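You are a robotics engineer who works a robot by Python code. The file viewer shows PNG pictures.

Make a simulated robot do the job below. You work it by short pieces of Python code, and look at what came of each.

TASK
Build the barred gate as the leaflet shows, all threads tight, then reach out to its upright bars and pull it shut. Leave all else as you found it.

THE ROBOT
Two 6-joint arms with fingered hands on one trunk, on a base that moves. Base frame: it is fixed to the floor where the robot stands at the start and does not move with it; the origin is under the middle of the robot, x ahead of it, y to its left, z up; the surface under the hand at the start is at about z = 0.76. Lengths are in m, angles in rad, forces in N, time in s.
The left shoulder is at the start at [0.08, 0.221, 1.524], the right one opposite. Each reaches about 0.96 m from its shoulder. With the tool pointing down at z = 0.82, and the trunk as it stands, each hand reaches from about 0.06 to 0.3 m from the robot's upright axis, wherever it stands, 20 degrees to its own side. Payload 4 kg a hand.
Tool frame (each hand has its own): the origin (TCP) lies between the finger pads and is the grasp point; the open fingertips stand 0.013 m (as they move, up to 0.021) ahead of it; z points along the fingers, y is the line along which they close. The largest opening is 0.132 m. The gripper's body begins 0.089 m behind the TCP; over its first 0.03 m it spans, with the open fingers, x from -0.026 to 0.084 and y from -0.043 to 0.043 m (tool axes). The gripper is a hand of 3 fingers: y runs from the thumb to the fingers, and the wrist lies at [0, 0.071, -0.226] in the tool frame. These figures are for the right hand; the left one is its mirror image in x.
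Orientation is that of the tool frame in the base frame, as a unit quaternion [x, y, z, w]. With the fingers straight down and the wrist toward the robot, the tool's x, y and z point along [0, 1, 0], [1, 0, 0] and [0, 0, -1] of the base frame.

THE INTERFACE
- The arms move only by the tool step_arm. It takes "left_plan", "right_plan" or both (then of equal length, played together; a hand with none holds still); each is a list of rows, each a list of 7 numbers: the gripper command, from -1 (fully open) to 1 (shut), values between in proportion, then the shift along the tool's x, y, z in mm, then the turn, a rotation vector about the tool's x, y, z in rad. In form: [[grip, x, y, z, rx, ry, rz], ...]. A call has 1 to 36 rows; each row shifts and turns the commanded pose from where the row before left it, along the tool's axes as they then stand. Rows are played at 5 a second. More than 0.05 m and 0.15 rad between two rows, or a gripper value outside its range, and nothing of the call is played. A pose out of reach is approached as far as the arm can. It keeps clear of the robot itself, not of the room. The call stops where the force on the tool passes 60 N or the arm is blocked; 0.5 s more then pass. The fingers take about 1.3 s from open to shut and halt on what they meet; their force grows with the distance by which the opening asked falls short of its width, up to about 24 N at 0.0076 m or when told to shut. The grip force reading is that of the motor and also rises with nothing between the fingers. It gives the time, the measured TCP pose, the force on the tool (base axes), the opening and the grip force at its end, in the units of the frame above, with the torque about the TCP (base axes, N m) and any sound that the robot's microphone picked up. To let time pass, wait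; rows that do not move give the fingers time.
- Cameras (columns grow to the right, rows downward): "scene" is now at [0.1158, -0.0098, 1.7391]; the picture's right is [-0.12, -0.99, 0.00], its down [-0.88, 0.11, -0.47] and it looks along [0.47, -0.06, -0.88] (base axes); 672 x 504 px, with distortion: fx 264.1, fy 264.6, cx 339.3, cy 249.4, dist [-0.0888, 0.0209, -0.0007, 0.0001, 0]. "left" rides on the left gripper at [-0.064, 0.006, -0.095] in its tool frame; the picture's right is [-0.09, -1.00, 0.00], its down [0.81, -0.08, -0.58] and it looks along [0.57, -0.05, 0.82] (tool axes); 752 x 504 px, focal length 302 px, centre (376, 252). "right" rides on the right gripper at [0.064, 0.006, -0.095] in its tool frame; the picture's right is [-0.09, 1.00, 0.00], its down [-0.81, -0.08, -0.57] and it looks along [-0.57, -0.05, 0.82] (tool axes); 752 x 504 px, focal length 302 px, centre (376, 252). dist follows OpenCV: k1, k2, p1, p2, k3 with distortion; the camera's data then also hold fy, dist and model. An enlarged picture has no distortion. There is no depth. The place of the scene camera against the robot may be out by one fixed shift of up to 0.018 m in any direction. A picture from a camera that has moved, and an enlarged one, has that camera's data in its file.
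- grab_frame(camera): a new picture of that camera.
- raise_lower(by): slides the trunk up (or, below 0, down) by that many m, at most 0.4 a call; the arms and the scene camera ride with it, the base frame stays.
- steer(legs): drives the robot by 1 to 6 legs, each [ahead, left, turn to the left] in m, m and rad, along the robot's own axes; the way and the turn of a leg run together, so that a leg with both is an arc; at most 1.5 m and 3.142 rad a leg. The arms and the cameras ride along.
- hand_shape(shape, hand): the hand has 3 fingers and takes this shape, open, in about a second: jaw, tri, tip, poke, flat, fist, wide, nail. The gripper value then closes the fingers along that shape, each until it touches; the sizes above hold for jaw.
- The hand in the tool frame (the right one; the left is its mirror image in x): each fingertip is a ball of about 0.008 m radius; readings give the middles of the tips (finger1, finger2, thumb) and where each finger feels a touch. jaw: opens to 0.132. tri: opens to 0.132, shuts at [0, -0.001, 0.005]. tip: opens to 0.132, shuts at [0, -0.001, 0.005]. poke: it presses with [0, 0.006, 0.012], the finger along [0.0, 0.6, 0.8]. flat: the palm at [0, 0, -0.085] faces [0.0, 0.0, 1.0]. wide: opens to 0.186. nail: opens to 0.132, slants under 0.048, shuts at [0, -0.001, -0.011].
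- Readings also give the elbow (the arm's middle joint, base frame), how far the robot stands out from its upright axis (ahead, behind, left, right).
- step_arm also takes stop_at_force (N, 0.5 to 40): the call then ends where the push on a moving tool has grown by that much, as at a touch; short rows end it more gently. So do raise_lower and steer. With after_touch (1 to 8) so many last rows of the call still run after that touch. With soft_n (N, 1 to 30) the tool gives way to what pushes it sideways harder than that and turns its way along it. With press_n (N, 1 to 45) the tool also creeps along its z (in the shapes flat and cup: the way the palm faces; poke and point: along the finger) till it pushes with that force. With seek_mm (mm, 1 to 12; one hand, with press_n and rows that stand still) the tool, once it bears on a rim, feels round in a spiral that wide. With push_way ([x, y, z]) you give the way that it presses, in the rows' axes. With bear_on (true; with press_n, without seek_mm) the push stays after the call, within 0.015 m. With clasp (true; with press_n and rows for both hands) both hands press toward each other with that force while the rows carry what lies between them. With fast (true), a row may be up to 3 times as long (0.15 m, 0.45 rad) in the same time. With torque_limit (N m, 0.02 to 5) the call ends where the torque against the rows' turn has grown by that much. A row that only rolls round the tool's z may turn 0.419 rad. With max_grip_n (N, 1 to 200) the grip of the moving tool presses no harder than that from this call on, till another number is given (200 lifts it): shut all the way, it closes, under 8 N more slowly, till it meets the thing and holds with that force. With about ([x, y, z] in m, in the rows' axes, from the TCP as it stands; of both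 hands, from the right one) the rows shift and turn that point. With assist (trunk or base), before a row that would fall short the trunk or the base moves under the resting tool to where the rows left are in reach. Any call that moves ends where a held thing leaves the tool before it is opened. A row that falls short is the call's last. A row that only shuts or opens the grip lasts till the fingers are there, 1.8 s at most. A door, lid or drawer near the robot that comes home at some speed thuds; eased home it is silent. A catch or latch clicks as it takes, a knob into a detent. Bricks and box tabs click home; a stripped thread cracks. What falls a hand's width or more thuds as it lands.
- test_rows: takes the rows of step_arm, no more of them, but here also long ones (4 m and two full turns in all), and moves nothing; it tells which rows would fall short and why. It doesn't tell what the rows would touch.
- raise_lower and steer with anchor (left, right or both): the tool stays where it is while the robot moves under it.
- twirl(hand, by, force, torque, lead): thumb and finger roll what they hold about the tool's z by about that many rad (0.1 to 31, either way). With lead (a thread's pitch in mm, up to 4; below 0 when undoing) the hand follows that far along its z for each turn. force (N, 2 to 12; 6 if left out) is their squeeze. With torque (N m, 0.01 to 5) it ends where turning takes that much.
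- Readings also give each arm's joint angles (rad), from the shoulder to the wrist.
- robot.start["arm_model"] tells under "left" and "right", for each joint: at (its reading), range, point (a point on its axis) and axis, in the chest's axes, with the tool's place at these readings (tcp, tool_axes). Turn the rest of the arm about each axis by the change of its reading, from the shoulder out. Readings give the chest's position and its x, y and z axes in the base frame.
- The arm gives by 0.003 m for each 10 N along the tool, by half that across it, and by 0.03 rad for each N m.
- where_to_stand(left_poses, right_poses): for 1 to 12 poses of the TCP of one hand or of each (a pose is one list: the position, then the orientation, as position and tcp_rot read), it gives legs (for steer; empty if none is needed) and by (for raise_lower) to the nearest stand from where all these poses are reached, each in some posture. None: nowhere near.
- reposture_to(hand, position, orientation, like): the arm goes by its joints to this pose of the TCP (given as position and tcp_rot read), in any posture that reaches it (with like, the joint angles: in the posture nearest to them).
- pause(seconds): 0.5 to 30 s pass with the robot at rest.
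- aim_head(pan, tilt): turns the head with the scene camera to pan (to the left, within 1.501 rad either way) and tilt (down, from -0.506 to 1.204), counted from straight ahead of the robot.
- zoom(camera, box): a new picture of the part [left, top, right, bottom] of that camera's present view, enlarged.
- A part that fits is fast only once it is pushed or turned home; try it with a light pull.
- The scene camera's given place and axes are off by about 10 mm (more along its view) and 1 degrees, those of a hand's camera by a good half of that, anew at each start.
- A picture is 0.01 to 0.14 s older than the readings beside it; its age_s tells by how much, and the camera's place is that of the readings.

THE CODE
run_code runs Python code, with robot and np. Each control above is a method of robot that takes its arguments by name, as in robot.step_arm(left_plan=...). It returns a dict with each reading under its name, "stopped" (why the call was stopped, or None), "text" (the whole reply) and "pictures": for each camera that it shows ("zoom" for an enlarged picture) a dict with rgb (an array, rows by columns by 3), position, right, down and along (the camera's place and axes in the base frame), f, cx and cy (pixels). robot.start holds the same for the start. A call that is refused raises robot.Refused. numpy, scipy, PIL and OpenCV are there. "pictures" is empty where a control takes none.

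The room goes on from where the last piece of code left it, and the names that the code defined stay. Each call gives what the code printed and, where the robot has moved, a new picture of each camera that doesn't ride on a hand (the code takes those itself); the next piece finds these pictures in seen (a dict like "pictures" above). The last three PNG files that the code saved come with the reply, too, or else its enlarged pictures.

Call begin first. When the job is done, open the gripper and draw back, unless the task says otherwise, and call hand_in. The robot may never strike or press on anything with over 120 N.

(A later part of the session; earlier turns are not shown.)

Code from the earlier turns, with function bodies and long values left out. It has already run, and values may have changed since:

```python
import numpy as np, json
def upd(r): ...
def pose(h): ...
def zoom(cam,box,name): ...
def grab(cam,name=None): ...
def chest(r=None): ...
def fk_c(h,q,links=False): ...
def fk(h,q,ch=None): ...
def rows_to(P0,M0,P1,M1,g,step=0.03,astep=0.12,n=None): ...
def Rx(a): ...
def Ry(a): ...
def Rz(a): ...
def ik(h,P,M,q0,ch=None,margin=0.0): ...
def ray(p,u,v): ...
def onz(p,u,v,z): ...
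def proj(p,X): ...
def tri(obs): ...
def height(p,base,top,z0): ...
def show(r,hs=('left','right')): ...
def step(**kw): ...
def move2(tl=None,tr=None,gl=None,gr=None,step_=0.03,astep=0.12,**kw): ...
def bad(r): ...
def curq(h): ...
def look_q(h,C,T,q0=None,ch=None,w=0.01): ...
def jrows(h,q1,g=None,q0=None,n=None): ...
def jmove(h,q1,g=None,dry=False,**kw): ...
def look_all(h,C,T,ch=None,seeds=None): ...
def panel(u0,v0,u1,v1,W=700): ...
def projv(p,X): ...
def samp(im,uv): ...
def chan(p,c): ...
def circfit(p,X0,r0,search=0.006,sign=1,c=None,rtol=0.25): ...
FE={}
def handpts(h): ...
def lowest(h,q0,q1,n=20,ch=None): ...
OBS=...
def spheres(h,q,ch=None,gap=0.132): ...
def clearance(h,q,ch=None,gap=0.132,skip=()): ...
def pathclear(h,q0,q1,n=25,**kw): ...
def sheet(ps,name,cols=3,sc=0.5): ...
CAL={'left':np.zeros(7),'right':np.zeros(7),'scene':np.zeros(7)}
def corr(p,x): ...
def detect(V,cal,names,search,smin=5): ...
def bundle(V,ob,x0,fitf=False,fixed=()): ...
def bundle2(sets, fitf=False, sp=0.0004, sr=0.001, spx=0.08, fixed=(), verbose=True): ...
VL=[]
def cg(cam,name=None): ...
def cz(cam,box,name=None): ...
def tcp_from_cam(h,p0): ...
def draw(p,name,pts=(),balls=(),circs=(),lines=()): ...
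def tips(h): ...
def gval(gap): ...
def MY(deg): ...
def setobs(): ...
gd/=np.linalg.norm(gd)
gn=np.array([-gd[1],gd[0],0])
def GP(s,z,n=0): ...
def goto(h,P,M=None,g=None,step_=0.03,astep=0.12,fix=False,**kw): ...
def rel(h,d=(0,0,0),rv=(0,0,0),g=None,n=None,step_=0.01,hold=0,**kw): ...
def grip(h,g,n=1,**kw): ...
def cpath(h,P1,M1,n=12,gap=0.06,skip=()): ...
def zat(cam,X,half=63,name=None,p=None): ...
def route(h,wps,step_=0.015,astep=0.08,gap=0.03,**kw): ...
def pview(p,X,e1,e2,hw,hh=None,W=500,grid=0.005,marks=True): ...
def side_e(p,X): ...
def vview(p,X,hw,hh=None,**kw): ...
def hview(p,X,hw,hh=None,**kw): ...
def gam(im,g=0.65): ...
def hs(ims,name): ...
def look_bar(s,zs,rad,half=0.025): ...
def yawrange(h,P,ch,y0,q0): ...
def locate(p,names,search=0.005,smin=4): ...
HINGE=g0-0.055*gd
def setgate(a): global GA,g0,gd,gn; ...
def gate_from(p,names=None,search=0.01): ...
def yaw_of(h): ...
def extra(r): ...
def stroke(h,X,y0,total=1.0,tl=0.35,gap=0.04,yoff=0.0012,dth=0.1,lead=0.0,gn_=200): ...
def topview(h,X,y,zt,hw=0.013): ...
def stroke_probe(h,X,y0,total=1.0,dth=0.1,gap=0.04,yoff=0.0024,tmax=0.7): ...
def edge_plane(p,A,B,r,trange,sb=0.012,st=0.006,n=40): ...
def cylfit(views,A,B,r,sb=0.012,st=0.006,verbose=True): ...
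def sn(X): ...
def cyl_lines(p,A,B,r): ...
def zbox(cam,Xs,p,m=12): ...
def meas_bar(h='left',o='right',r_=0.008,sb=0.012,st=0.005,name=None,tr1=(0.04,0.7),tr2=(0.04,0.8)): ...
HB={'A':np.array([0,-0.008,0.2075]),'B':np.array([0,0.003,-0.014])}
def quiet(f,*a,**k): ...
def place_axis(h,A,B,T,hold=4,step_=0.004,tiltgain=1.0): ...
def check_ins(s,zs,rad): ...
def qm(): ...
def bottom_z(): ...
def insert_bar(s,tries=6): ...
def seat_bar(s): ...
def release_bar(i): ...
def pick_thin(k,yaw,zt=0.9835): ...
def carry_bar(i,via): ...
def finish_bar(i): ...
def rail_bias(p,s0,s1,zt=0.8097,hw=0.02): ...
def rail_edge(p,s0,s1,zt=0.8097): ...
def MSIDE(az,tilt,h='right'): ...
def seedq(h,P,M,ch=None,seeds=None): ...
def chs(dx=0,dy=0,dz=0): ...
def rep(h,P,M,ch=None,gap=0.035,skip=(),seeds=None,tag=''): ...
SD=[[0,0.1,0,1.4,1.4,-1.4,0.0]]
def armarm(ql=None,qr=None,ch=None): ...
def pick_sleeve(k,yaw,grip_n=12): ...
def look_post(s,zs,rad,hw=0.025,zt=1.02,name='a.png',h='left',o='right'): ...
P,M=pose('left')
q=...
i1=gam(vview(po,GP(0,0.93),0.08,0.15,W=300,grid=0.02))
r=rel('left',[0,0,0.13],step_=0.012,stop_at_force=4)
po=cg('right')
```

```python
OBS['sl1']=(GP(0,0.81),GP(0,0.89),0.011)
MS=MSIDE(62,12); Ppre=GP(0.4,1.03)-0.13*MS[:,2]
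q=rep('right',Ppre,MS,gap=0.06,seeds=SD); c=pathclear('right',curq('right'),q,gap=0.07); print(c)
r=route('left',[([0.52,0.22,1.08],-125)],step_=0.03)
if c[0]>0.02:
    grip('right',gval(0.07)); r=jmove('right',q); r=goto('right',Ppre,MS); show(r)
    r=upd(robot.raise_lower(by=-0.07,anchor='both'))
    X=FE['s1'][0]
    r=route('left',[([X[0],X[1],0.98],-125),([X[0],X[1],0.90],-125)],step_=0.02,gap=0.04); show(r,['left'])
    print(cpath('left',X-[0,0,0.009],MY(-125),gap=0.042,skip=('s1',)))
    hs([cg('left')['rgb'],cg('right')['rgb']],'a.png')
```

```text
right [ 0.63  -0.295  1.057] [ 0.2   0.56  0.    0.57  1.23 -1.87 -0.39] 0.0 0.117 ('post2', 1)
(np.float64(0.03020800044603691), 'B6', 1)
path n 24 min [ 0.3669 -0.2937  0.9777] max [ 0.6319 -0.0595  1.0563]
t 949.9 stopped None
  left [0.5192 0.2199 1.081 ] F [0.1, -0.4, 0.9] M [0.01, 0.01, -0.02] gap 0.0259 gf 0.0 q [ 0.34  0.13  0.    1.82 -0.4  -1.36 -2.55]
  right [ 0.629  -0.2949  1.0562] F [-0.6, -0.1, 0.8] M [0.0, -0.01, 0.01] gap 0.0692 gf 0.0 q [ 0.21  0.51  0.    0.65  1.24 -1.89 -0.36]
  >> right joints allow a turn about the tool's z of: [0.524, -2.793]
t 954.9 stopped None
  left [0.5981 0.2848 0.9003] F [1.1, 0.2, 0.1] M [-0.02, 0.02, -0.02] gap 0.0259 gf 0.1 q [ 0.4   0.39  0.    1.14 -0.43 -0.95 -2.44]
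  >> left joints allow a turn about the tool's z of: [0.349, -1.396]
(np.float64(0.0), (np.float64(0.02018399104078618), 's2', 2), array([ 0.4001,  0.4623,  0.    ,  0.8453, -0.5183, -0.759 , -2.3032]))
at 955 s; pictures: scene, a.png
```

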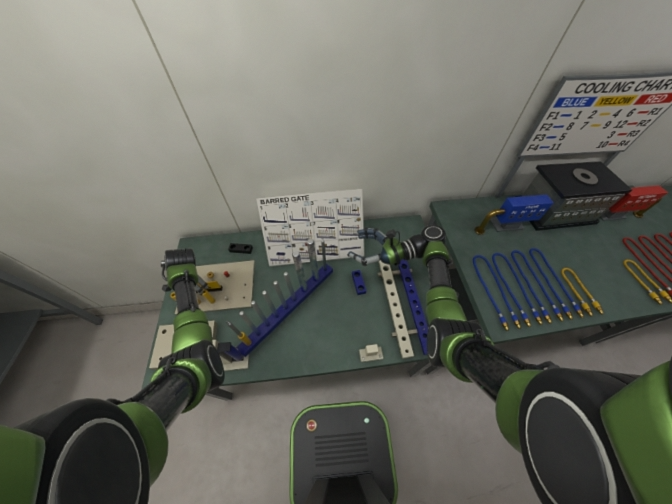

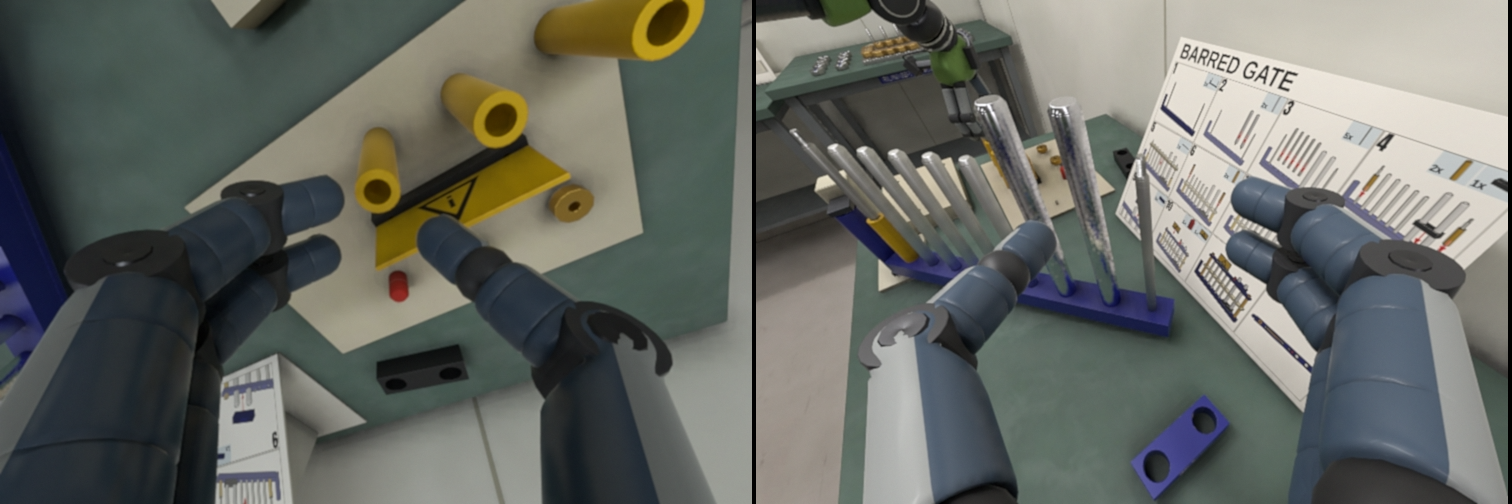

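```python
ok=pick_sleeve('s1',-125)
r=route('left',[([0.6,0.2,1.10],-130),([0.66,0.05,1.17],-145),(GP(0.4,1.17,0.03),-160)],step_=0.025,gap=0.02)
r=upd(robot.raise_lower(by=-0.13,anchor='both')); show(r)
r=route('left',[(GP(0.4,1.112),-160)],gap=0.02); print(armarm())
zo,zh=look_post(0.4,1.036,0.011)
```

```text
off [-0.0033  0.6428  0.    ] 13.0 7.4
(np.float64(0.0), (np.float64(0.01949725811526494), 's2', 2), array([ 0.4027,  0.4686,  0.    ,  0.8351, -0.5187, -0.7544, -2.3036]))
grip 0.0145 9.2 [0.4, 0.1, 0.8]
t 973.9 stopped None
  left [ 0.7112 -0.1613  1.171 ] F [0.3, 0.2, -0.1] M [0.02, -0.03, -0.01] gap 0.0141 gf 12.2 q [-0.36  0.93  0.    1.4  -0.44 -1.74 -2.65]
  right [ 0.6298 -0.295   1.0568] F [0.6, 0.5, 0.3] M [0.01, 0.03, -0.01] gap 0.0692 gf 0.1 q [ 0.2   0.38  0.    1.47  1.52 -2.01  0.37]
(np.float64(0.095), (np.int64(0), np.int64(2)))
e obs (s,n) 0.9507355322431091 0.3100031414847472 e hold -0.32630724731578636 -0.9452637623167379
at 976 s; pictures: scene, a.png
```

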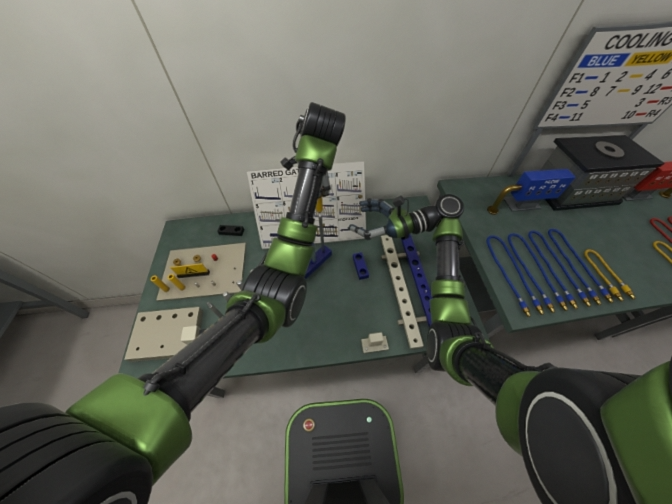

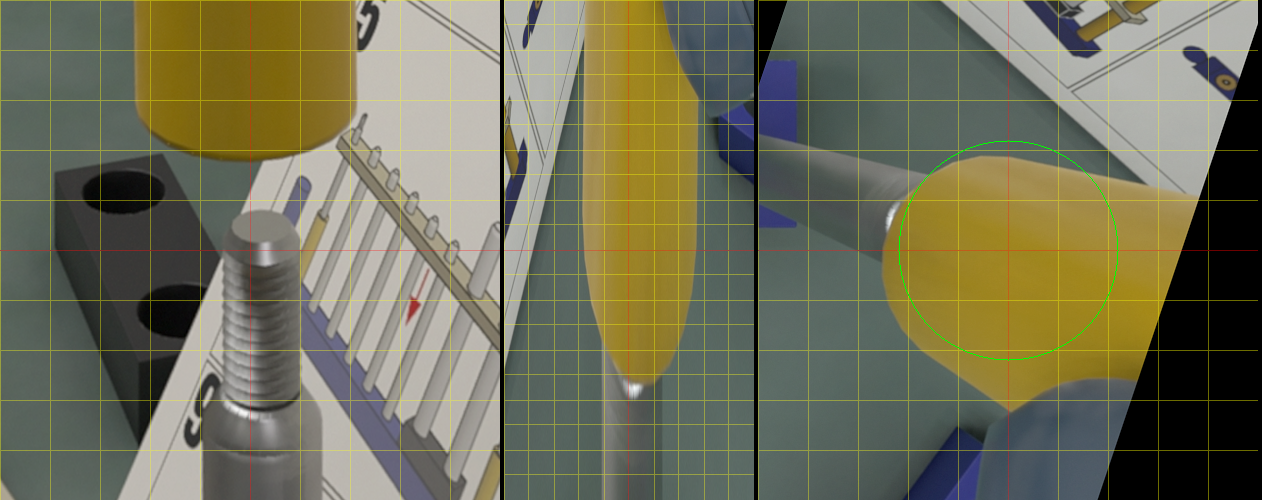

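```python
r=rel('left',0.0013*gd+0.0011*gn+[0,0,-0.006],n=2,hold=2)
r=rel('left',[0,0,-0.035],step_=0.002,stop_at_force=3); show(r,['left'])
if not bad(r):
    r=rel('left',[0,0,1.045-pose('left')[0][2]],step_=0.004,stop_at_force=4); show(r,['left'])
def armarm(ql=None,qr=None,ch=None,gl=0.03,gr=0.05):
    A=spheres('left',curq('left') if ql is None else ql,ch,gl); B=spheres('right',curq('right') if qr is None else qr,ch,gr)
    XA=np.array([a[0] for a in A]);XB=np.array([a[0] for a in B]); d=np.linalg.norm(XA[:,None]-XB[None],axis=2)-np.array([a[1] for a in A])[:,None]-np.array([a[1] for a in B])[None]
    return round(float(d.min()),3),[int(i) for i in np.unravel_index(d.argmin(),d.shape)]
for az,tl in [(62,12),(70,5),(75,5),(70,10)]:
    for zz in [0.988,0.86]:
        q=rep('right',GP(0.4,zz),MSIDE(az,tl),gap=0.036,skip=('post2',),tag=f'{az},{tl}'); print('      ',armarm(qr=q,gl=0.015,gr=0.036))
hs([cg('right')['rgb']],'a.png')
```

```text
t 980.5 stopped None
  left [ 0.6927 -0.1803  1.0704] F [-0.3, -1.2, 0.0] M [0.03, 0.01, -0.02] gap 0.0142 gf 12.5 q [-0.4   0.76  0.    1.41 -0.46 -1.61 -2.54]
  >> left joints allow a turn about the tool's z of: [0.524, -0.873]
t 982.4 stopped None
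  left [ 0.6925 -0.1821  1.0454] F [-0.8, 1.6, -0.4] M [-0.03, -0.01, 0.0] gap 0.014 gf 12.3 q [-0.4   0.72  0.    1.39 -0.46 -1.56 -2.52]
  >> left joints allow a turn about the tool's z of: [0.524, -1.047]
   62,12 right [ 0.69  -0.182  0.988] [-0.01  0.55  0.    0.98  1.4  -1.77  0.07] 0.0 0.006 ('B7', 2)
       (0.02, [3, 16])
   62,12 right [ 0.69  -0.182  0.86 ] [-0.02  0.77  0.    0.21  1.32 -1.61 -0.47] 0.0179 0.001 ('B7', 2)
       (0.077, [0, 16])
   70,5 right [ 0.69  -0.182  0.988] [-0.    0.73  0.    0.58  1.41 -1.89 -0.24] 0.0 0.007 ('B7', 2)
       (0.027, [2, 0])
   70,5 right [ 0.69  -0.182  0.86 ] [-0.01  0.77  0.    0.21  1.31 -1.72 -0.55] 0.05 0.005 ('B7', 2)
       (0.081, [0, 16])
   75,5 right [ 0.69  -0.182  0.988] [-0.    0.92  0.    0.21  1.31 -1.92 -0.44] 0.0041 0.007 ('B7', 2)
       (0.024, [2, 0])
   75,5 right [ 0.69  -0.182  0.86 ] [-0.    0.79  0.    0.21  1.26 -1.77 -0.55] 0.0623 0.011 ('B7', 2)
       (0.079, [0, 16])
   70,10 right [ 0.69  -0.182  0.988] [-0.    0.7   0.    0.7   1.37 -1.89 -0.11] 0.0 0.007 ('B7', 2)
       (0.027, [3, 16])
   70,10 right [ 0.69  -0.182  0.86 ] [-0.01  0.79  0.    0.21  1.26 -1.7  -0.5 ] 0.0409 0.004 ('B7', 2)
       (0.074, [0, 16])
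at 982 s; pictures: scene, a.png
```

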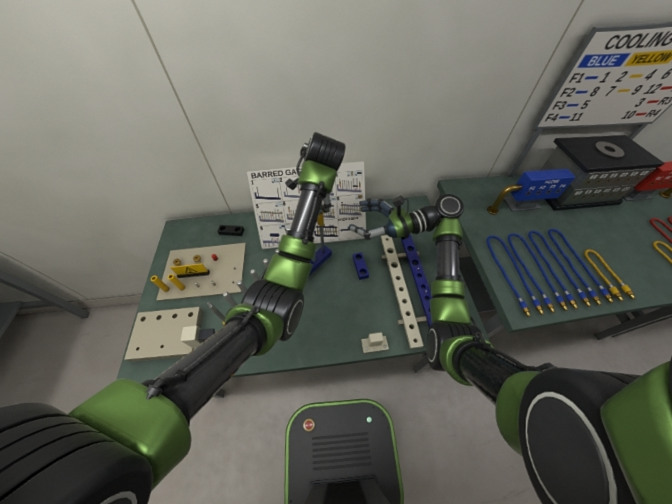

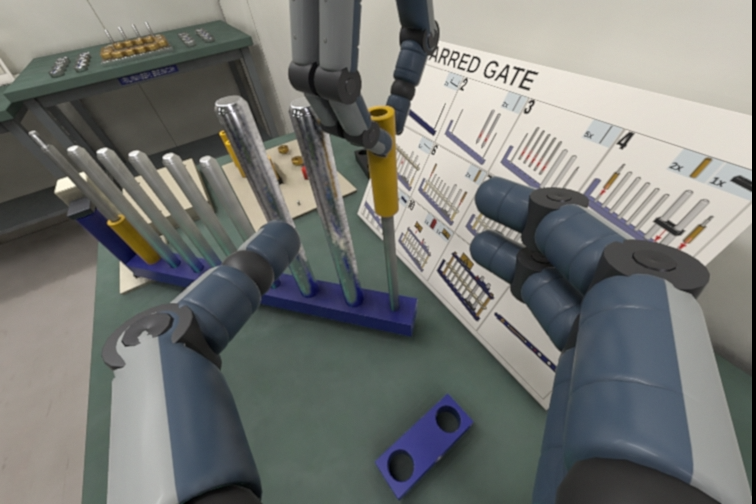

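```python
MS=MSIDE(58,12); Pl,Ml=pose('left'); Xs=GP(0.4,0.995)+0.001*gd+0.0005*gn
print(Pl+Ml@HB['B'],Xs)
Pg=Xs-0.003*MS[:,2]; q=rep('right',Pg,MS,gap=0.036,skip=('post2',)); print(armarm(qr=q,gl=0.015,gr=0.036))
r=goto('right',Pg-0.07*MS[:,2],MS,g=gval(0.036),step_=0.015); r=goto('right',Pg-0.03*MS[:,2],MS,step_=0.008,stop_at_force=3); r=goto('right',Pg-0.03*MS[:,2],MS); show(r)
po=cg('right'); draw(po,'a.png',lines=cyl_lines(po,Xs-[0,0,0.027],Xs+[0,0,0.06],0.011))
```

```text
[ 0.6917 -0.1811  1.0542] [ 0.6912 -0.1828  0.995 ]
    right [ 0.69  -0.185  0.996] [-0.02  0.49  0.    1.1   1.41 -1.71  0.14] 0.0 0.007 ('B7', 2)
(0.018, [6, 16])
t 987.3 stopped None
  left [ 0.6925 -0.182   1.0454] F [0.2, 0.6, 0.5] M [-0.02, 0.03, 0.02] gap 0.0129 gf 12.6 q [-0.4   0.72  0.    1.39 -0.46 -1.56 -2.52]
  right [ 0.6743 -0.2109  1.002 ] F [-1.2, 1.0, -0.6] M [0.0, 0.02, 0.03] gap 0.0347 gf 0.1 q [ 0.03  0.42  0.    1.24  1.42 -1.76  0.2 ]
  >> right joints allow a turn about the tool's z of: [2.443, -3.142]
at 987 s; pictures: scene, a.png
```

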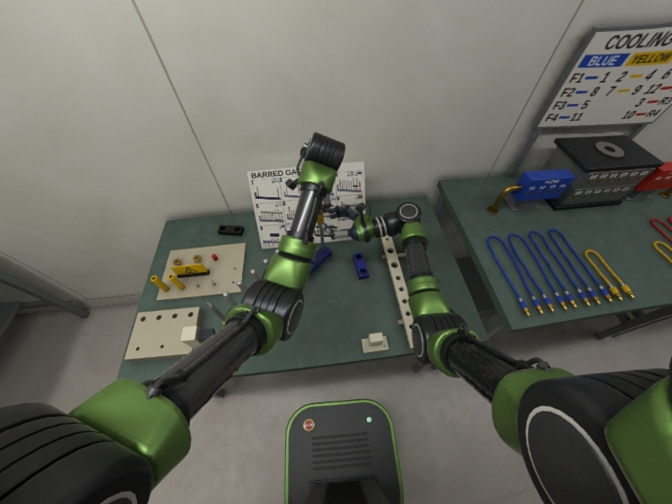

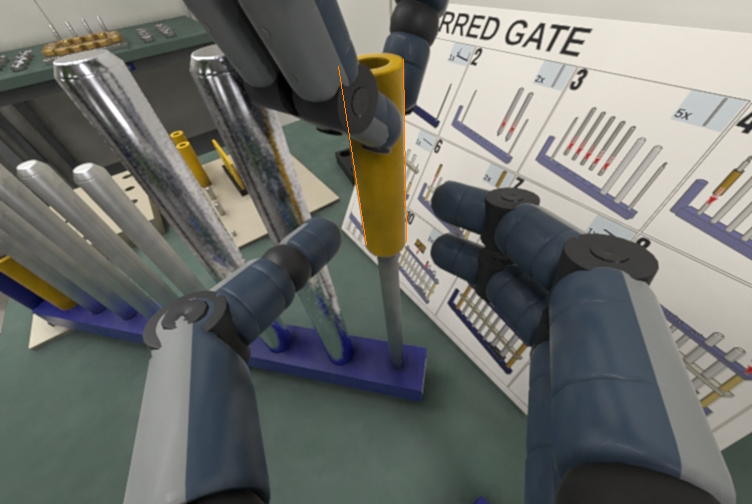

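```python
r=goto('right',Pg,MS,step_=0.005,stop_at_force=3); show(r,['right'])
if not bad(r):
    r=grip('right',1,max_grip_n=8); r=grip('right',1,n=3); show(r)
    if r['right_finger_gap']>0.012:
        r=grip('left',gval(0.03)); r=rel('left',[0,0,0.06],step_=0.01); r=rel('left',[-0.03,0.12,0.08],step_=0.025)
        r=rel('right',[0,0,-0.08],step_=0.005,stop_at_force=5); show(r)
cg('right','a.png');
```

```text
t 989.1 stopped None
  right [ 0.6889 -0.1856  0.9949] F [0.0, -0.5, 0.1] M [-0.02, -0.02, 0.01] gap 0.0347 gf 0.0 q [-0.02  0.47  0.    1.15  1.42 -1.7   0.16]
  >> right joints allow a turn about the tool's z of: [2.618, -3.142]
t 991.3 stopped None
  left [ 0.6926 -0.1818  1.0455] F [0.6, -0.3, -0.2] M [-0.04, 0.0, 0.01] gap 0.0129 gf 11.5 q [-0.4   0.72  0.    1.39 -0.46 -1.56 -2.52]
  right [ 0.689  -0.1855  0.9947] F [-1.2, 1.3, 0.2] M [0.0, -0.02, -0.02] gap 0.0163 gf 8.2 q [-0.02  0.47  0.    1.15  1.42 -1.7   0.16]
  >> right joints allow a turn about the tool's z of: [2.618, -3.142]
t 999.5 stopped None
  left [ 0.6623 -0.0627  1.185 ] F [-0.9, -0.3, 0.1] M [0.01, 0.0, -0.01] gap 0.031 gf 0.0 q [-0.21  0.81  0.    1.73 -0.37 -1.9  -2.82]
  right [ 0.6908 -0.1837  0.915 ] F [0.2, 0.0, 0.7] M [0.02, -0.02, 0.02] gap 0.0164 gf 7.8 q [-0.02  0.53  0.    0.8   1.39 -1.65 -0.12]
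  >> right joints allow a turn about the tool's z of: [2.793, -2.967]
at 999 s; pictures: scene, a.png
```

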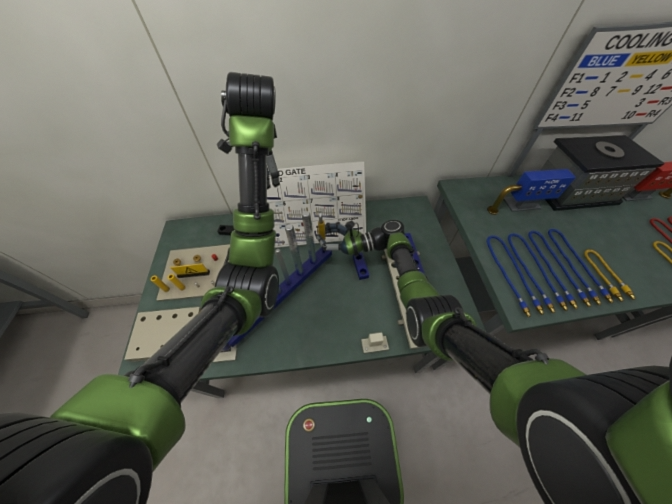

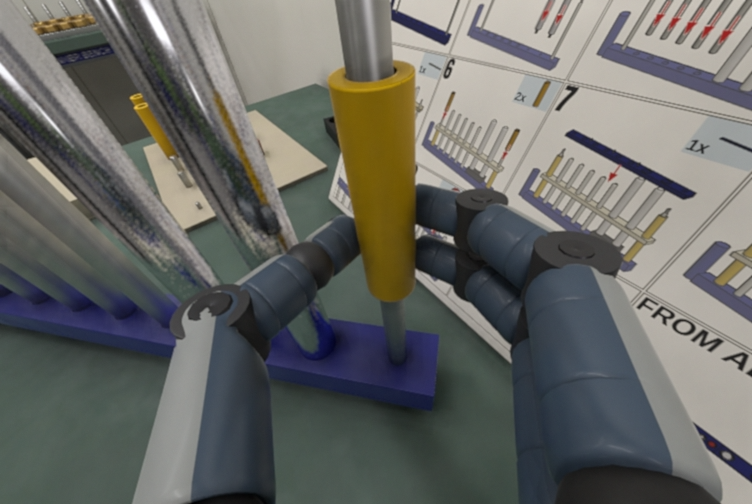

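```python
OBS['cream']=([0.33,-0.456,0.78],[0.76,-0.436,0.78],0.018); OBS['top']=([0.33,-0.52,0.785],[0.76,-0.50,0.785],0.02); OBS['blueblk']=([0.57,-0.31,0.77],[0.66,-0.31,0.77],0.02)
ch=chs(dz=-0.06); print(clearance('left',curq('left'),ch,0.03),clearance('right',curq('right'),ch,0.02,skip=('post2','B7','rail')))
if clearance('left',curq('left'),ch,0.03)[0]>0.015:
    r=upd(robot.raise_lower(by=-0.06,stop_at_force=5)); show(r)
    r=rel('right',[0,0,-0.012],step_=0.002,stop_at_force=4); show(r,['right'])
    i1=cg('right')['rgb']
    r=grip('right',gval(0.034)); print(extra(r))
    r=rel('right',-0.06*MS[:,2]+[0,0,0.01],step_=0.01); 
    hs([i1,cg('right')['rgb']],'a.png')
```

```text
(np.float64(0.04993573922432143), 'B6', 0) (np.float64(0.050228667775438704), 'cream', 19)
t 1003.9 stopped None
  left [ 0.6626 -0.0625  1.1255] F [0.0, -0.4, 0.8] M [0.03, 0.01, -0.01] gap 0.031 gf 0.0 q [-0.21  0.81  0.    1.73 -0.37 -1.89 -2.82]
  right [ 0.6896 -0.1843  0.8549] F [0.4, 0.3, -0.7] M [0.01, -0.03, 0.01] gap 0.0158 gf 7.7 q [-0.02  0.54  0.    0.79  1.39 -1.65 -0.13]
t 1005.5 stopped None
  right [ 0.6888 -0.1836  0.8439] F [0.9, 0.4, -0.3] M [0.02, 0.0, 0.01] gap 0.0157 gf 7.9 q [-0.02  0.56  0.    0.72  1.39 -1.64 -0.18]
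  >> right joints allow a turn about the tool's z of: [2.793, -2.967]
[]
at 1009 s; pictures: scene, a.png
```

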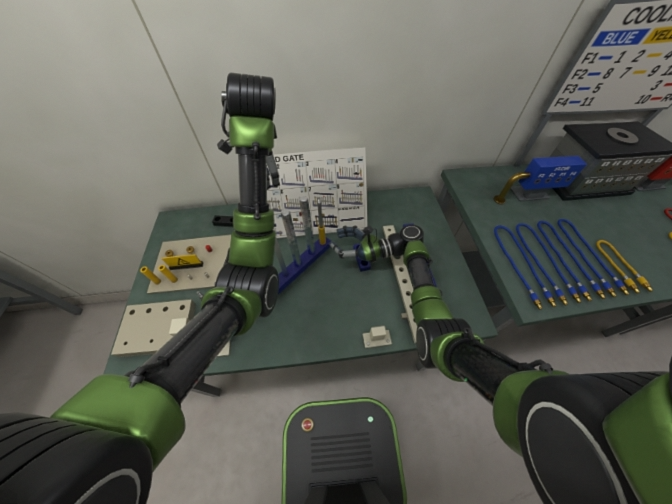

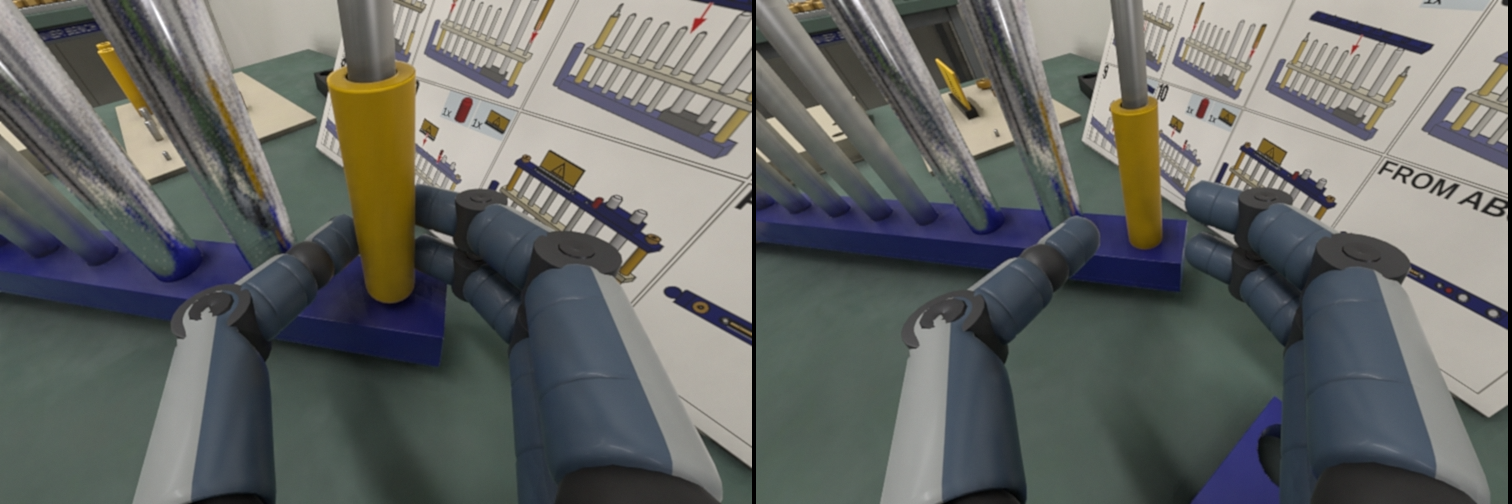

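```python
OBS['sl2']=(GP(0.4,0.81),GP(0.4,0.89),0.011)
r=upd(robot.raise_lower(by=0.255)); show(r); print(r['trunk travel left (down, up)'])
OBS['leafL']=([0.76,0.04,0.76],[0.90,0.04,1.03],0.01)
OBS['wall']=([1.07,1.0,1.0],[1.07,-1.0,1.0],0.09); OBS['wall2']=([1.07,1.0,1.1],[1.07,-1.0,1.1],0.09); OBS['wall0']=([1.07,1.0,0.88],[1.07,-1.0,0.88],0.09)
Xk=(FE['k0'][0]+FE['k1'][0])/2; print(Xk,FE['k0'][0],FE['k1'][0])
for dx,dy in [(0.12,0),(0.15,0),(0.12,0.1),(0.15,0.2),(0.15,0.28)]:
    for dz in [-0.2,-0.28]:
        ch=chs(dx,dy,dz)
        for yaw in [175]:
            q=rep('left',[Xk[0],Xk[1],0.775],MY(yaw),ch,gap=0.06,tag=f'{dx},{dy},{dz}')
sc=grab('scene'); upd(robot.aim_head(pan=0.0,tilt=1.2)); grab('scene','a.png');
```

```text
t 1012.4 stopped None
  left [ 0.6641 -0.063   1.3799] F [0.1, 0.4, 0.9] M [0.0, 0.0, 0.03] gap 0.031 gf 0.1 q [-0.21  0.81  0.    1.73 -0.37 -1.9  -2.82]
  right [ 0.6594 -0.2352  1.1193] F [0.4, 0.4, -0.1] M [-0.05, 0.01, -0.03] gap 0.0332 gf 0.0 q [ 0.08  0.4   0.    1.05  1.39 -1.77 -0.03]
[-0.832, 0.008]
[0.8548 0.2016 0.7844] [0.8567 0.2349 0.7888] [0.853  0.1683 0.7801]
   0.12,0,-0.2 left [0.855 0.202 0.775] [ 0.31  0.88  0.    0.29  0.48 -0.57  2.42] 0.0 -0.0 ('table',)
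   0.12,0,-0.28 left [0.855 0.202 0.775] [ 0.31  0.7   0.    0.87  0.31 -0.94  2.65] 0.0 -0.026 ('B1', 33)
   0.15,0,-0.2 left [0.855 0.202 0.775] [ 0.32  0.65  0.    0.74  0.38 -0.76  2.54] 0.0 -0.0 ('table',)
   0.15,0,-0.28 left [0.855 0.202 0.775] [ 0.32  0.59  0.    1.07  0.31 -1.02  2.66] 0.0 -0.041 ('B1', 33)
   0.12,0.1,-0.2 left [0.855 0.202 0.775] [ 0.14  0.68  0.    0.68  0.24 -0.69  2.78] 0.0 -0.0 ('table',)
   0.12,0.1,-0.28 left [0.855 0.202 0.775] [ 0.14  0.61  0.    1.03  0.18 -0.97  2.86] 0.0 -0.007 ('post1', 33)
   0.15,0.2,-0.2 left [0.855 0.202 0.775] [-0.01  0.52  0.    0.96  0.1  -0.78  3.  ] 0.0081 -0.001 ('table',)
   0.15,0.2,-0.28 left [0.855 0.202 0.775] [-0.01  0.49  0.    1.23  0.1  -1.03  3.  ] 0.0139 -0.001 ('table',)
   0.15,0.28,-0.2 left [0.855 0.202 0.775] [-0.18  0.55  0.    0.91 -0.09 -0.76 -3.  ] 0.0036 -0.0 ('table',)
   0.15,0.28,-0.28 left [0.855 0.202 0.775] [-0.18  0.52  0.    1.19 -0.1  -1.01 -3.  ] 0.0092 -0.001 ('table',)
at 1014 s; pictures: scene, a.png
```

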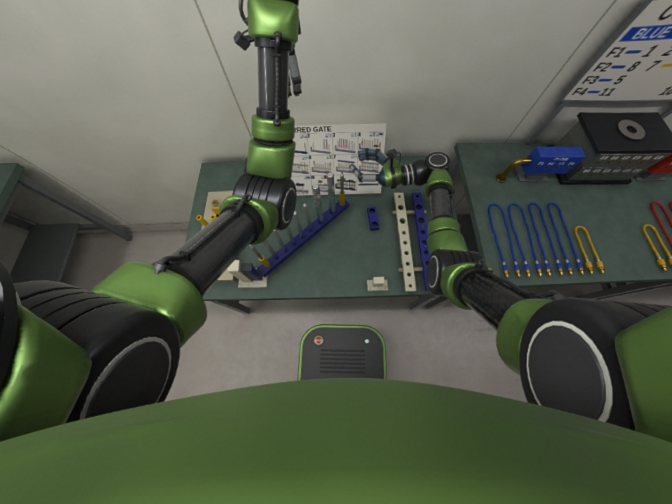

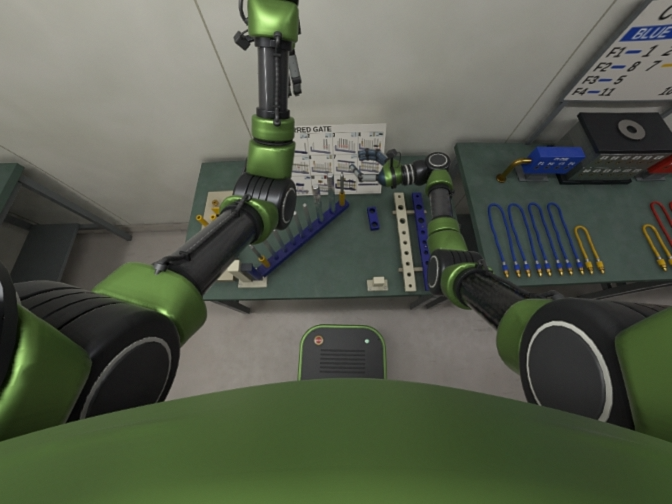

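```python
ims=[]
for i in (0,1,6,7):
    p=corr(VL[i],CAL['left'])
    L=[]
    for x in (0.05,0.10,0.15):
        L+=[([x,-0.09,0.25],[x,0.09,0.25])]
    L+=[([0.29,-0.3,0.76],[0.29,0.46,0.76])]
    ims.append(draw(p,None,lines=L))
sheet(ims,'a.png',2,1.0)
```

```text
at 1014 s; pictures: a.png
```

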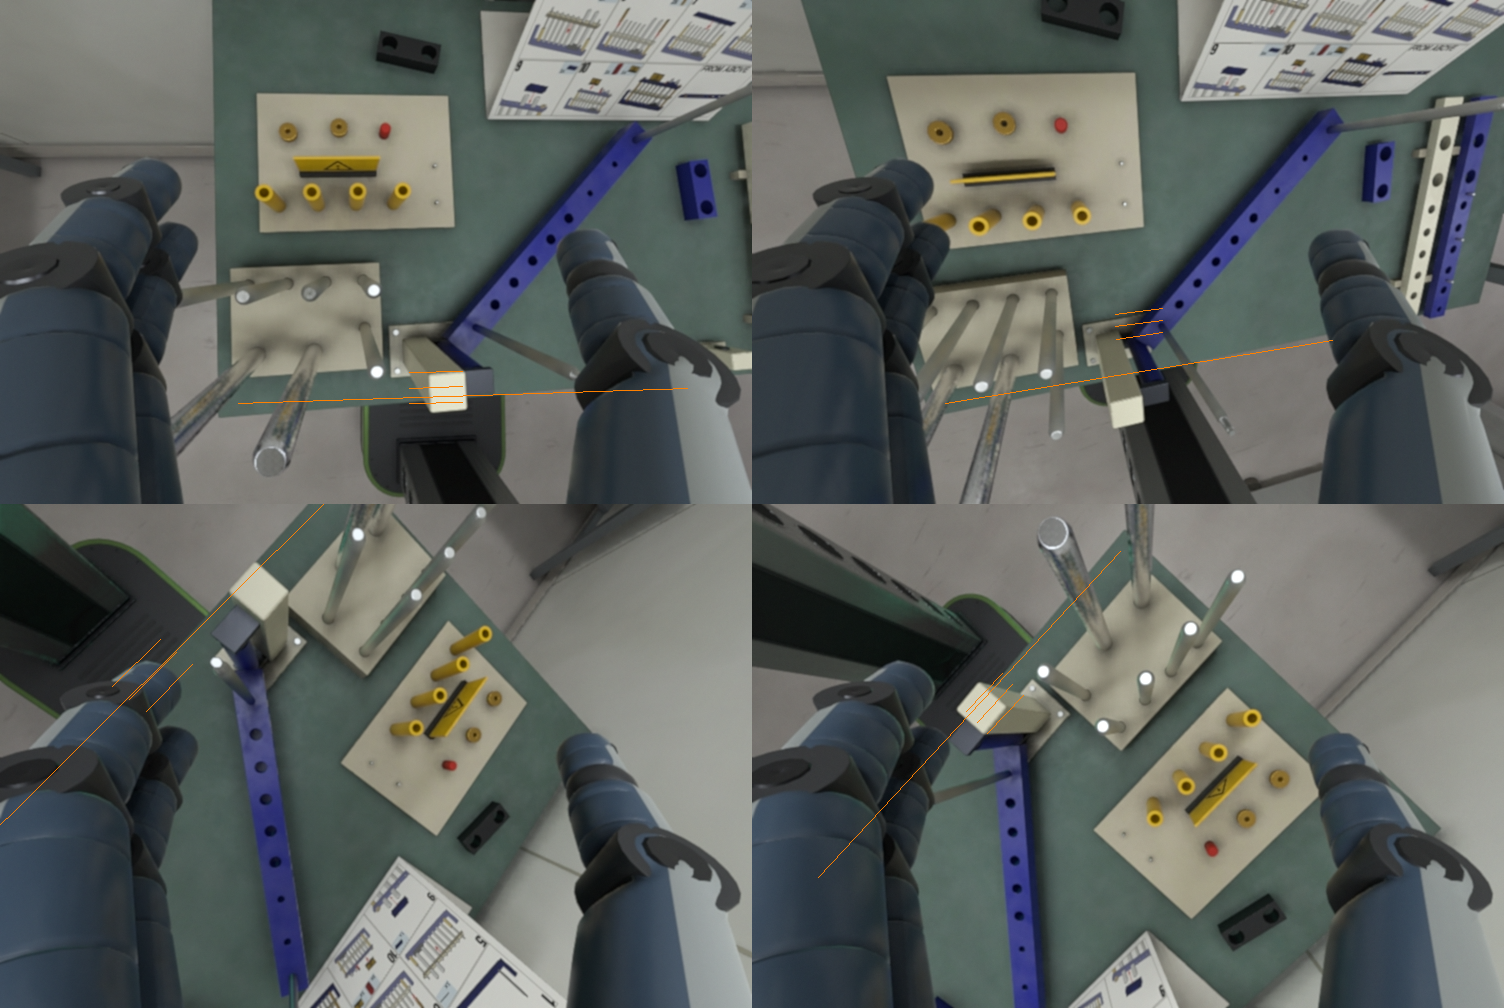

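```python
q=curq('right').copy(); q[0]=0.95; r=rel('right',[-0.04,-0.06,0.0],step_=0.03); q=curq('right').copy(); q[0]=0.95
print(pathclear('right',curq('right'),q,gap=0.04)); r=jmove('right',q)
qa=np.array([0.3,0.55,0,1.45,0.35,-1.35,2.6]); print(fk('left',qa)[0],pathclear('left',curq('left'),qa,gap=0.04))
r=jmove('left',qa); show(r)
r=upd(robot.steer(legs=[[0.135,0.06,0]])); show(r); print(r['robot x, y, heading'])
upd(robot.aim_head(pan=0.0,tilt=1.05))
```

```text
(np.float64(0.1348087746140615), 'B7', 2)
path n 11 min [ 0.5581 -0.6874  1.1222] max [ 0.6277 -0.2952  1.1225]
[0.6874 0.1739 1.1643] (np.float64(0.2117247350586397), 'post1', 33)
path n 48 min [ 0.6585 -0.0914  1.1643] max [0.8346 0.206  1.3906]
t 1028.8 stopped None
  left [0.6902 0.1732 1.1604] F [0.8, -0.3, 0.1] M [-0.04, -0.03, 0.01] gap 0.031 gf 0.2 q [ 0.3   0.55  0.    1.45  0.35 -1.35  2.6 ]
  right [ 0.5641 -0.6855  1.1228] F [0.4, 0.8, 0.2] M [0.0, -0.01, -0.04] gap 0.0332 gf 0.0 q [ 0.94  0.3   0.    1.19  1.38 -1.9   0.  ]
  >> left joints allow a turn about the tool's z of: [1.396, -0.349]
t 1031.1 stopped None
  left [0.8228 0.2346 1.1617] F [0.6, 0.4, 0.1] M [0.0, 0.0, -0.02] gap 0.031 gf 0.0 q [ 0.3   0.55  0.    1.45  0.35 -1.35  2.6 ]
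  right [ 0.6971 -0.6261  1.1213] F [0.5, 0.1, -0.1] M [0.01, -0.05, -0.01] gap 0.0332 gf 0.0 q [ 0.94  0.3   0.    1.19  1.38 -1.91  0.  ]
[0.1325, -0.1424, -0.0]
at 1032 s; pictures: scene
```

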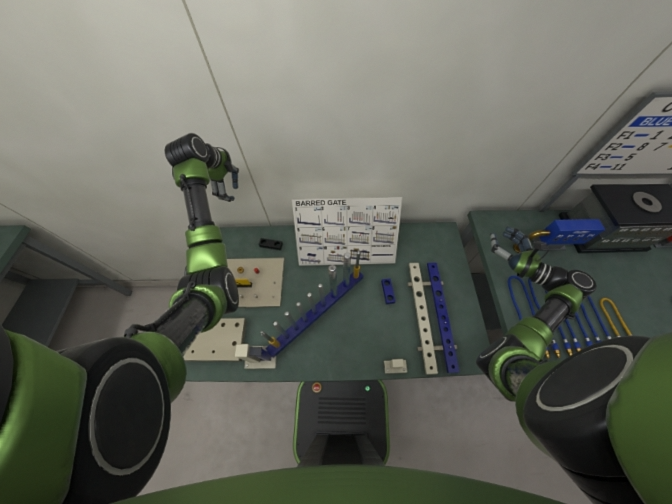

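```python
for k in ['wall','wall2','wall0']: OBS.pop(k)
clearance0=clearance
def clearance(h,q,ch=None,gap=0.132,skip=()):
    c=clearance0(h,q,ch,gap,skip); L=spheres(h,q,ch,gap); w=min(0.975-l[0][0]-l[1] for l in L)
    return c if c[0]<w else (w,'wall')
print(clearance('left',curq('left'),chs(dz=-0.19)),clearance('right',curq('right'),chs(dz=-0.19)))
r=upd(robot.raise_lower(by=-0.19))
upd(robot.hand_shape(shape='jaw',hand='left')); grip('left',gval(0.07))
r=route('left',[([Xk[0]-0.01,Xk[1],0.86],175)],step_=0.02,gap=0.07); show(r,['left'])
p=cg('left'); locate(p,['n0','n1','s2','s3']); z=zbox('left',[Xk+[0.03,0.06,0],Xk-[0.03,0.06,0],Xk+[-0.03,0.06,0],Xk+[0.03,-0.06,0]],p)
hs([gam(p['rgb']),gam(z['rgb'],0.45)],'a.png'); zk1=z
```

```text
(np.float64(0.01487796572662301), 'post1', 33) (np.float64(0.12524864881489214), 'top', 2)
t 1039.6 stopped None
  left [0.8447 0.2035 0.8591] F [-0.3, 0.5, -0.2] M [0.02, -0.02, 0.02] gap 0.0697 gf 0.2 q [ 0.22  0.55  0.    1.13  0.23 -1.01  2.78]
  >> left joints allow a turn about the tool's z of: [1.396, -0.175]
at 1040 s; pictures: scene, a.png
```

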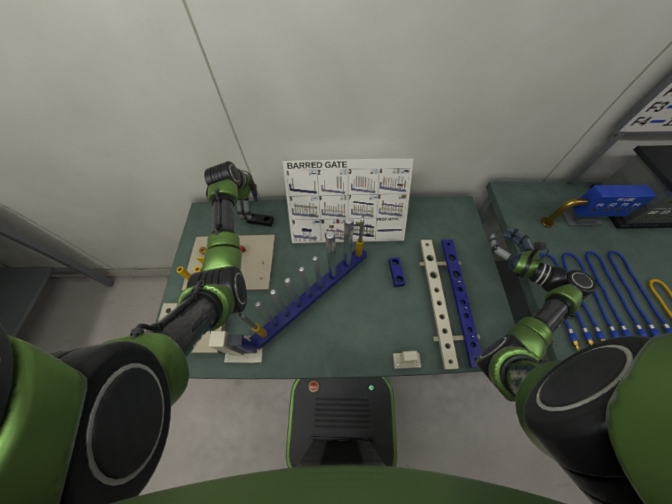

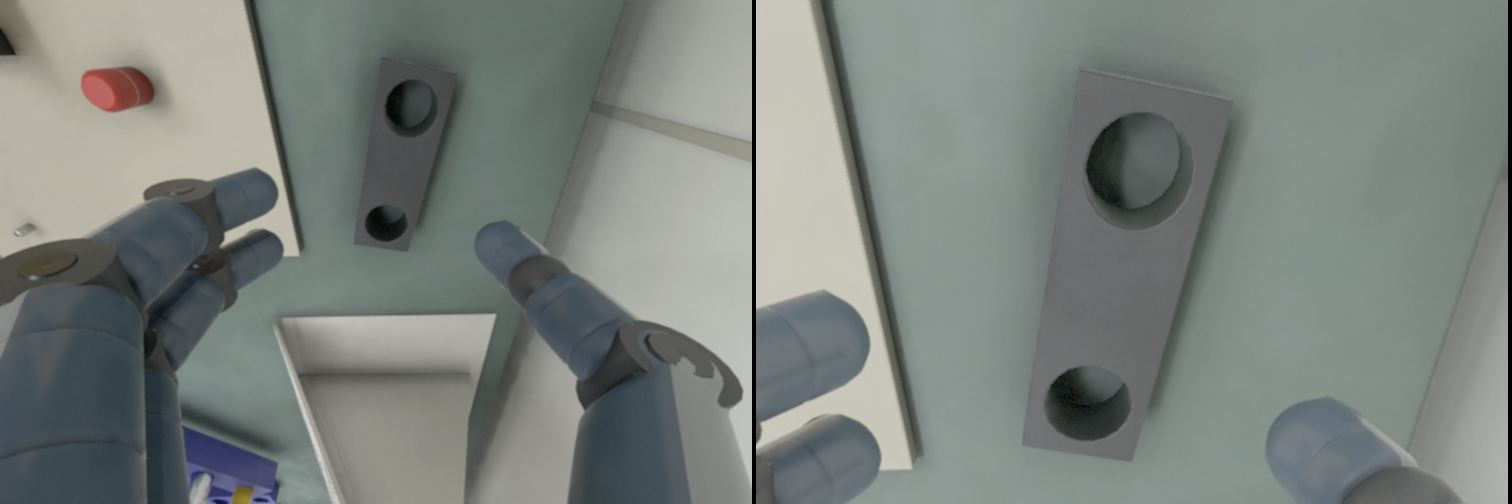

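```python
cs=[(1082-756,72),(1232-756,102),(1132-756,461),(1023-756,446)]
for zt in [0.78,0.784,0.788]:
    h0=circfit(zk1,onz(zk1,1140-756,169,zt),0.013,0.003,rtol=0.1); h1=circfit(zk1,onz(zk1,1088-756,403,zt),0.013,0.003,rtol=0.1)
    Q=np.array([onz(zk1,*c,zt) for c in cs])
    print(zt,np.linalg.norm(h0[0]-h1[0]),h0[1]*2,h1[1]*2,(h0[0]+h1[0])/2,Q.mean(0),np.linalg.norm(Q[0]-Q[1]),np.linalg.norm(Q[1]-Q[2]),np.degrees(np.arctan2(*(h0[0]-h1[0])[1::-1])))
```

```text
0.78 0.06657692250165735 0.026711054189697724 0.02661849228200614 [0.8536 0.1989 0.78  ] [0.8537 0.199  0.78  ] 0.03563584886276805 0.1034105735332903 80.82579247778212
0.784 0.06497156576023246 0.0260643338645766 0.025974861853591342 [0.8533 0.2004 0.784 ] [0.8535 0.2005 0.784 ] 0.034775336981239545 0.10091348057659492 80.8264763538452
0.788 0.06338547269798013 0.02539201124405681 0.025334081014166576 [0.8531 0.2018 0.788 ] [0.8532 0.2019 0.788 ] 0.03391482509971093 0.09841638761989954 80.80522996699175
at 1040 s; pictures: none, as the robot has not moved
```

```python
Xk=np.array([0.8534,0.2005,0.784]); M=MY(170.8); tgt=np.array([0.8534,0.2005,0.7785])+0.0005*M[:,1]
print(cpath('left',tgt,M,gap=0.056,skip=()), clearance('left',seedq('left',tgt,M)[0],gap=0.056))
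q=seedq('left',tgt,M)[0]; L=spheres('left',q); print([round(np.linalg.norm(l[0]-GP(0,1.023))-l[1],3) for l in L[-14:]])
r=goto('left',tgt+[0,0,0.035],M,g=gval(0.056),step_=0.012); r=goto('left',tgt,M,step_=0.005,stop_at_force=3); show(r,['left'])
r=goto('left',tgt,M); r=grip('left',1,max_grip_n=15); r=grip('left',1,n=3); show(r,['left'])
P,M=pose('left'); HK={'C':M.T@(Xk-P)}; print(HK)
r=rel('left',[0,0,0.02],step_=0.004); r=rel('left',[-0.03,0,0.10],step_=0.015,hold=2); show(r,['left'])
hs([gam(cg('left')['rgb'])],'a.png')
```

```text
(np.float64(0.0), (np.float64(0.003499880600839611), 'table'), array([ 0.2191,  0.6666,  0.    ,  0.6787,  0.3736, -0.7201,  2.556 ])) (np.float64(0.003499883467501852), 'table')
[np.float64(0.061), np.float64(0.081), np.float64(0.114), np.float64(0.154), np.float64(0.196), np.float64(0.241), np.float64(0.287), np.float64(0.334), np.float64(0.352), np.float64(0.28), np.float64(0.21), np.float64(0.143), np.float64(0.086), np.float64(0.051)]
t 1043.0 stopped None
  left [0.8529 0.2004 0.7782] F [-0.4, 0.2, -0.3] M [0.05, 0.02, 0.02] gap 0.056 gf 0.1 q [ 0.22  0.64  0.    0.73  0.37 -0.74  2.56]
  >> left joints allow a turn about the tool's z of: [0.524, -0.175]
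t 1045.8 stopped None
  left [0.853  0.2001 0.7775] F [0.1, 0.4, 0.7] M [-0.03, 0.01, -0.05] gap 0.0327 gf 15.4 q [ 0.22  0.64  0.    0.73  0.37 -0.74  2.56]
  >> left joints allow a turn about the tool's z of: [0.524, -0.175]
{'C': array([-0.0005, -0.0003, -0.0065])}
t 1049.1 stopped None
  left [0.8227 0.202  0.8988] F [-0.7, -0.2, -0.1] M [-0.02, -0.02, -0.02] gap 0.0328 gf 15.1 q [ 0.24  0.5   0.    1.32  0.28 -1.18  2.72]
  >> left joints allow a turn about the tool's z of: [1.92, -0.175]
at 1049 s; pictures: scene, a.png
```

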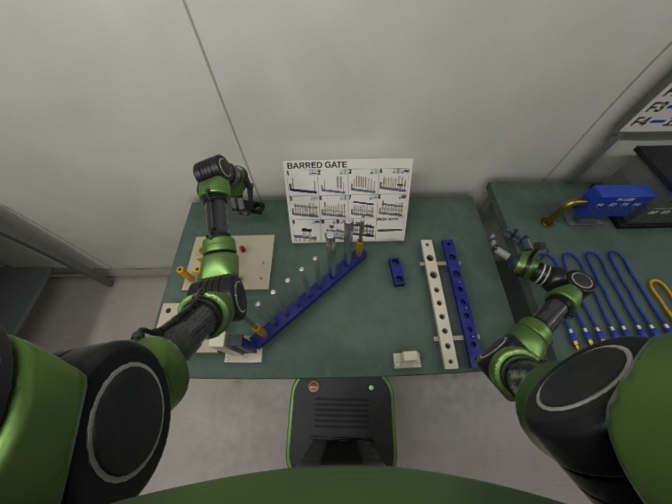

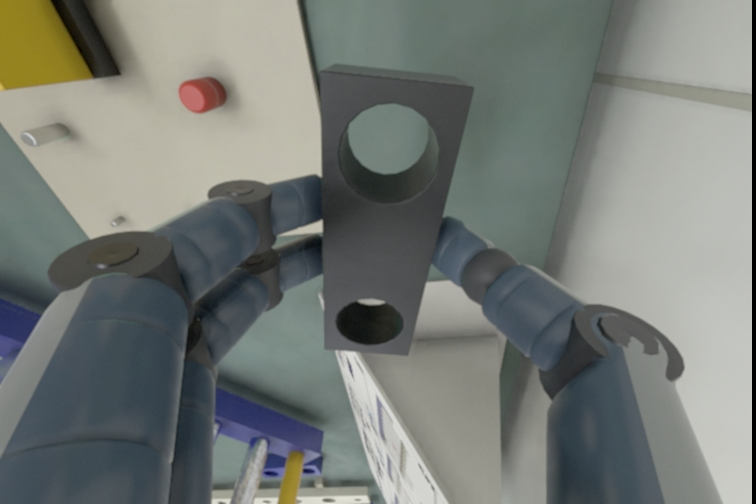

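```python
r=upd(robot.raise_lower(by=0.19))
r=upd(robot.steer(legs=[[-0.11,-0.06,0]])); print(r['robot x, y, heading'])
r=route('left',[([0.6,0.15,1.16],165)],step_=0.025,gap=0.035)
qb,e=seedq('left',GP(0.28,1.17,0.1),MY(-135.5),seeds=[[0,0.3,0,1.6,-0.5,-1.4,-2.0]]); print(qb,e,pathclear('left',curq('left'),qb,gap=0.11))
rows,ps=jrows('left',qb); print(ps.min(0),ps.max(0))
```

```text
[0.0253, -0.2001, 0.006]
[-0.1888  0.5078  0.      1.5525 -0.555  -1.6081 -2.3317] 6.991804548570686e-09 (np.float64(0.08799470616913305), 'B6', 1)
[ 0.5949 -0.0413  1.1642] [0.7859 0.2025 1.2506]
at 1056 s; pictures: scene
```

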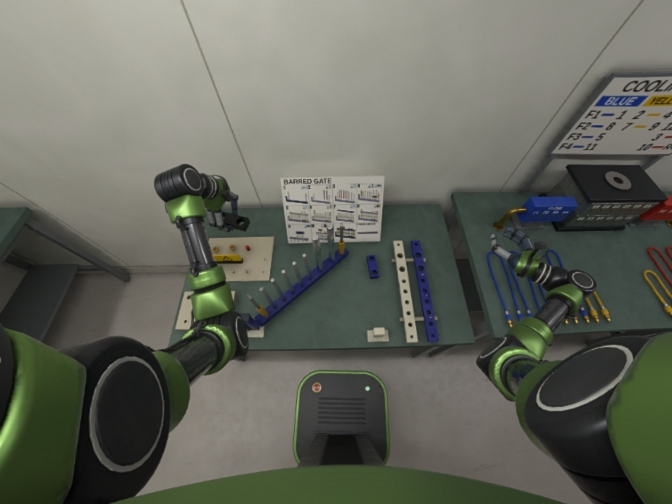

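```python
r=jmove('left',qb); show(r,['left'])
MS=MSIDE(44.5,15); Ppre=GP(0.3125,1.035)-0.14*MS[:,2]
q=rep('right',Ppre,MS,gap=0.125,seeds=SD); c=pathclear('right',curq('right'),q,gap=0.04); print(c)
if c[0]>0.02:
    r=jmove('right',q); r=goto('right',Ppre,MS,g=-1)
r=route('left',[(GP(0.3125,1.12),-135.5)],gap=0.035); print(armarm(gr=0.132)); show(r)
ph=cg('left'); po=cg('right'); hs([gam(ph['rgb'],0.8),po['rgb']],'a.png')
```

```text
path n 43 min [ 0.5949 -0.0413  1.1642] max [0.7859 0.2025 1.2506]
t 1065.7 stopped None
  left [ 0.6815 -0.0278  1.1677] F [0.6, 0.4, -0.7] M [-0.01, 0.02, -0.01] gap 0.0325 gf 14.8 q [-0.19  0.51  0.    1.55 -0.56 -1.61 -2.33]
  >> left joints allow a turn about the tool's z of: [0.698, -0.698]
    right [ 0.532 -0.215  1.071] [-0.   -0.14  0.    1.61  1.38 -1.47  0.09] 0.0 0.112 ('B7', 0)
(np.float64(0.1064049454464163), 'B7', 0)
path n 14 min [ 0.5324 -0.6854  1.0712] max [ 0.6251 -0.2147  1.1239]
(0.102, [3, 0])
t 1072.6 stopped None
  left [ 0.6284 -0.1202  1.1208] F [-0.5, 0.9, -0.7] M [-0.04, -0.01, 0.01] gap 0.0325 gf 14.7 q [-0.39  0.4   0.    1.59 -0.63 -1.64 -2.14]
  right [ 0.5343 -0.2162  1.0703] F [-0.5, -0.3, 0.2] M [-0.02, 0.02, 0.04] gap 0.1312 gf 0.1 q [ 0.   -0.14  0.    1.62  1.38 -1.48  0.09]
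  >> left joints allow a turn about the tool's z of: [0.873, -0.698]
at 1073 s; pictures: scene, a.png
```

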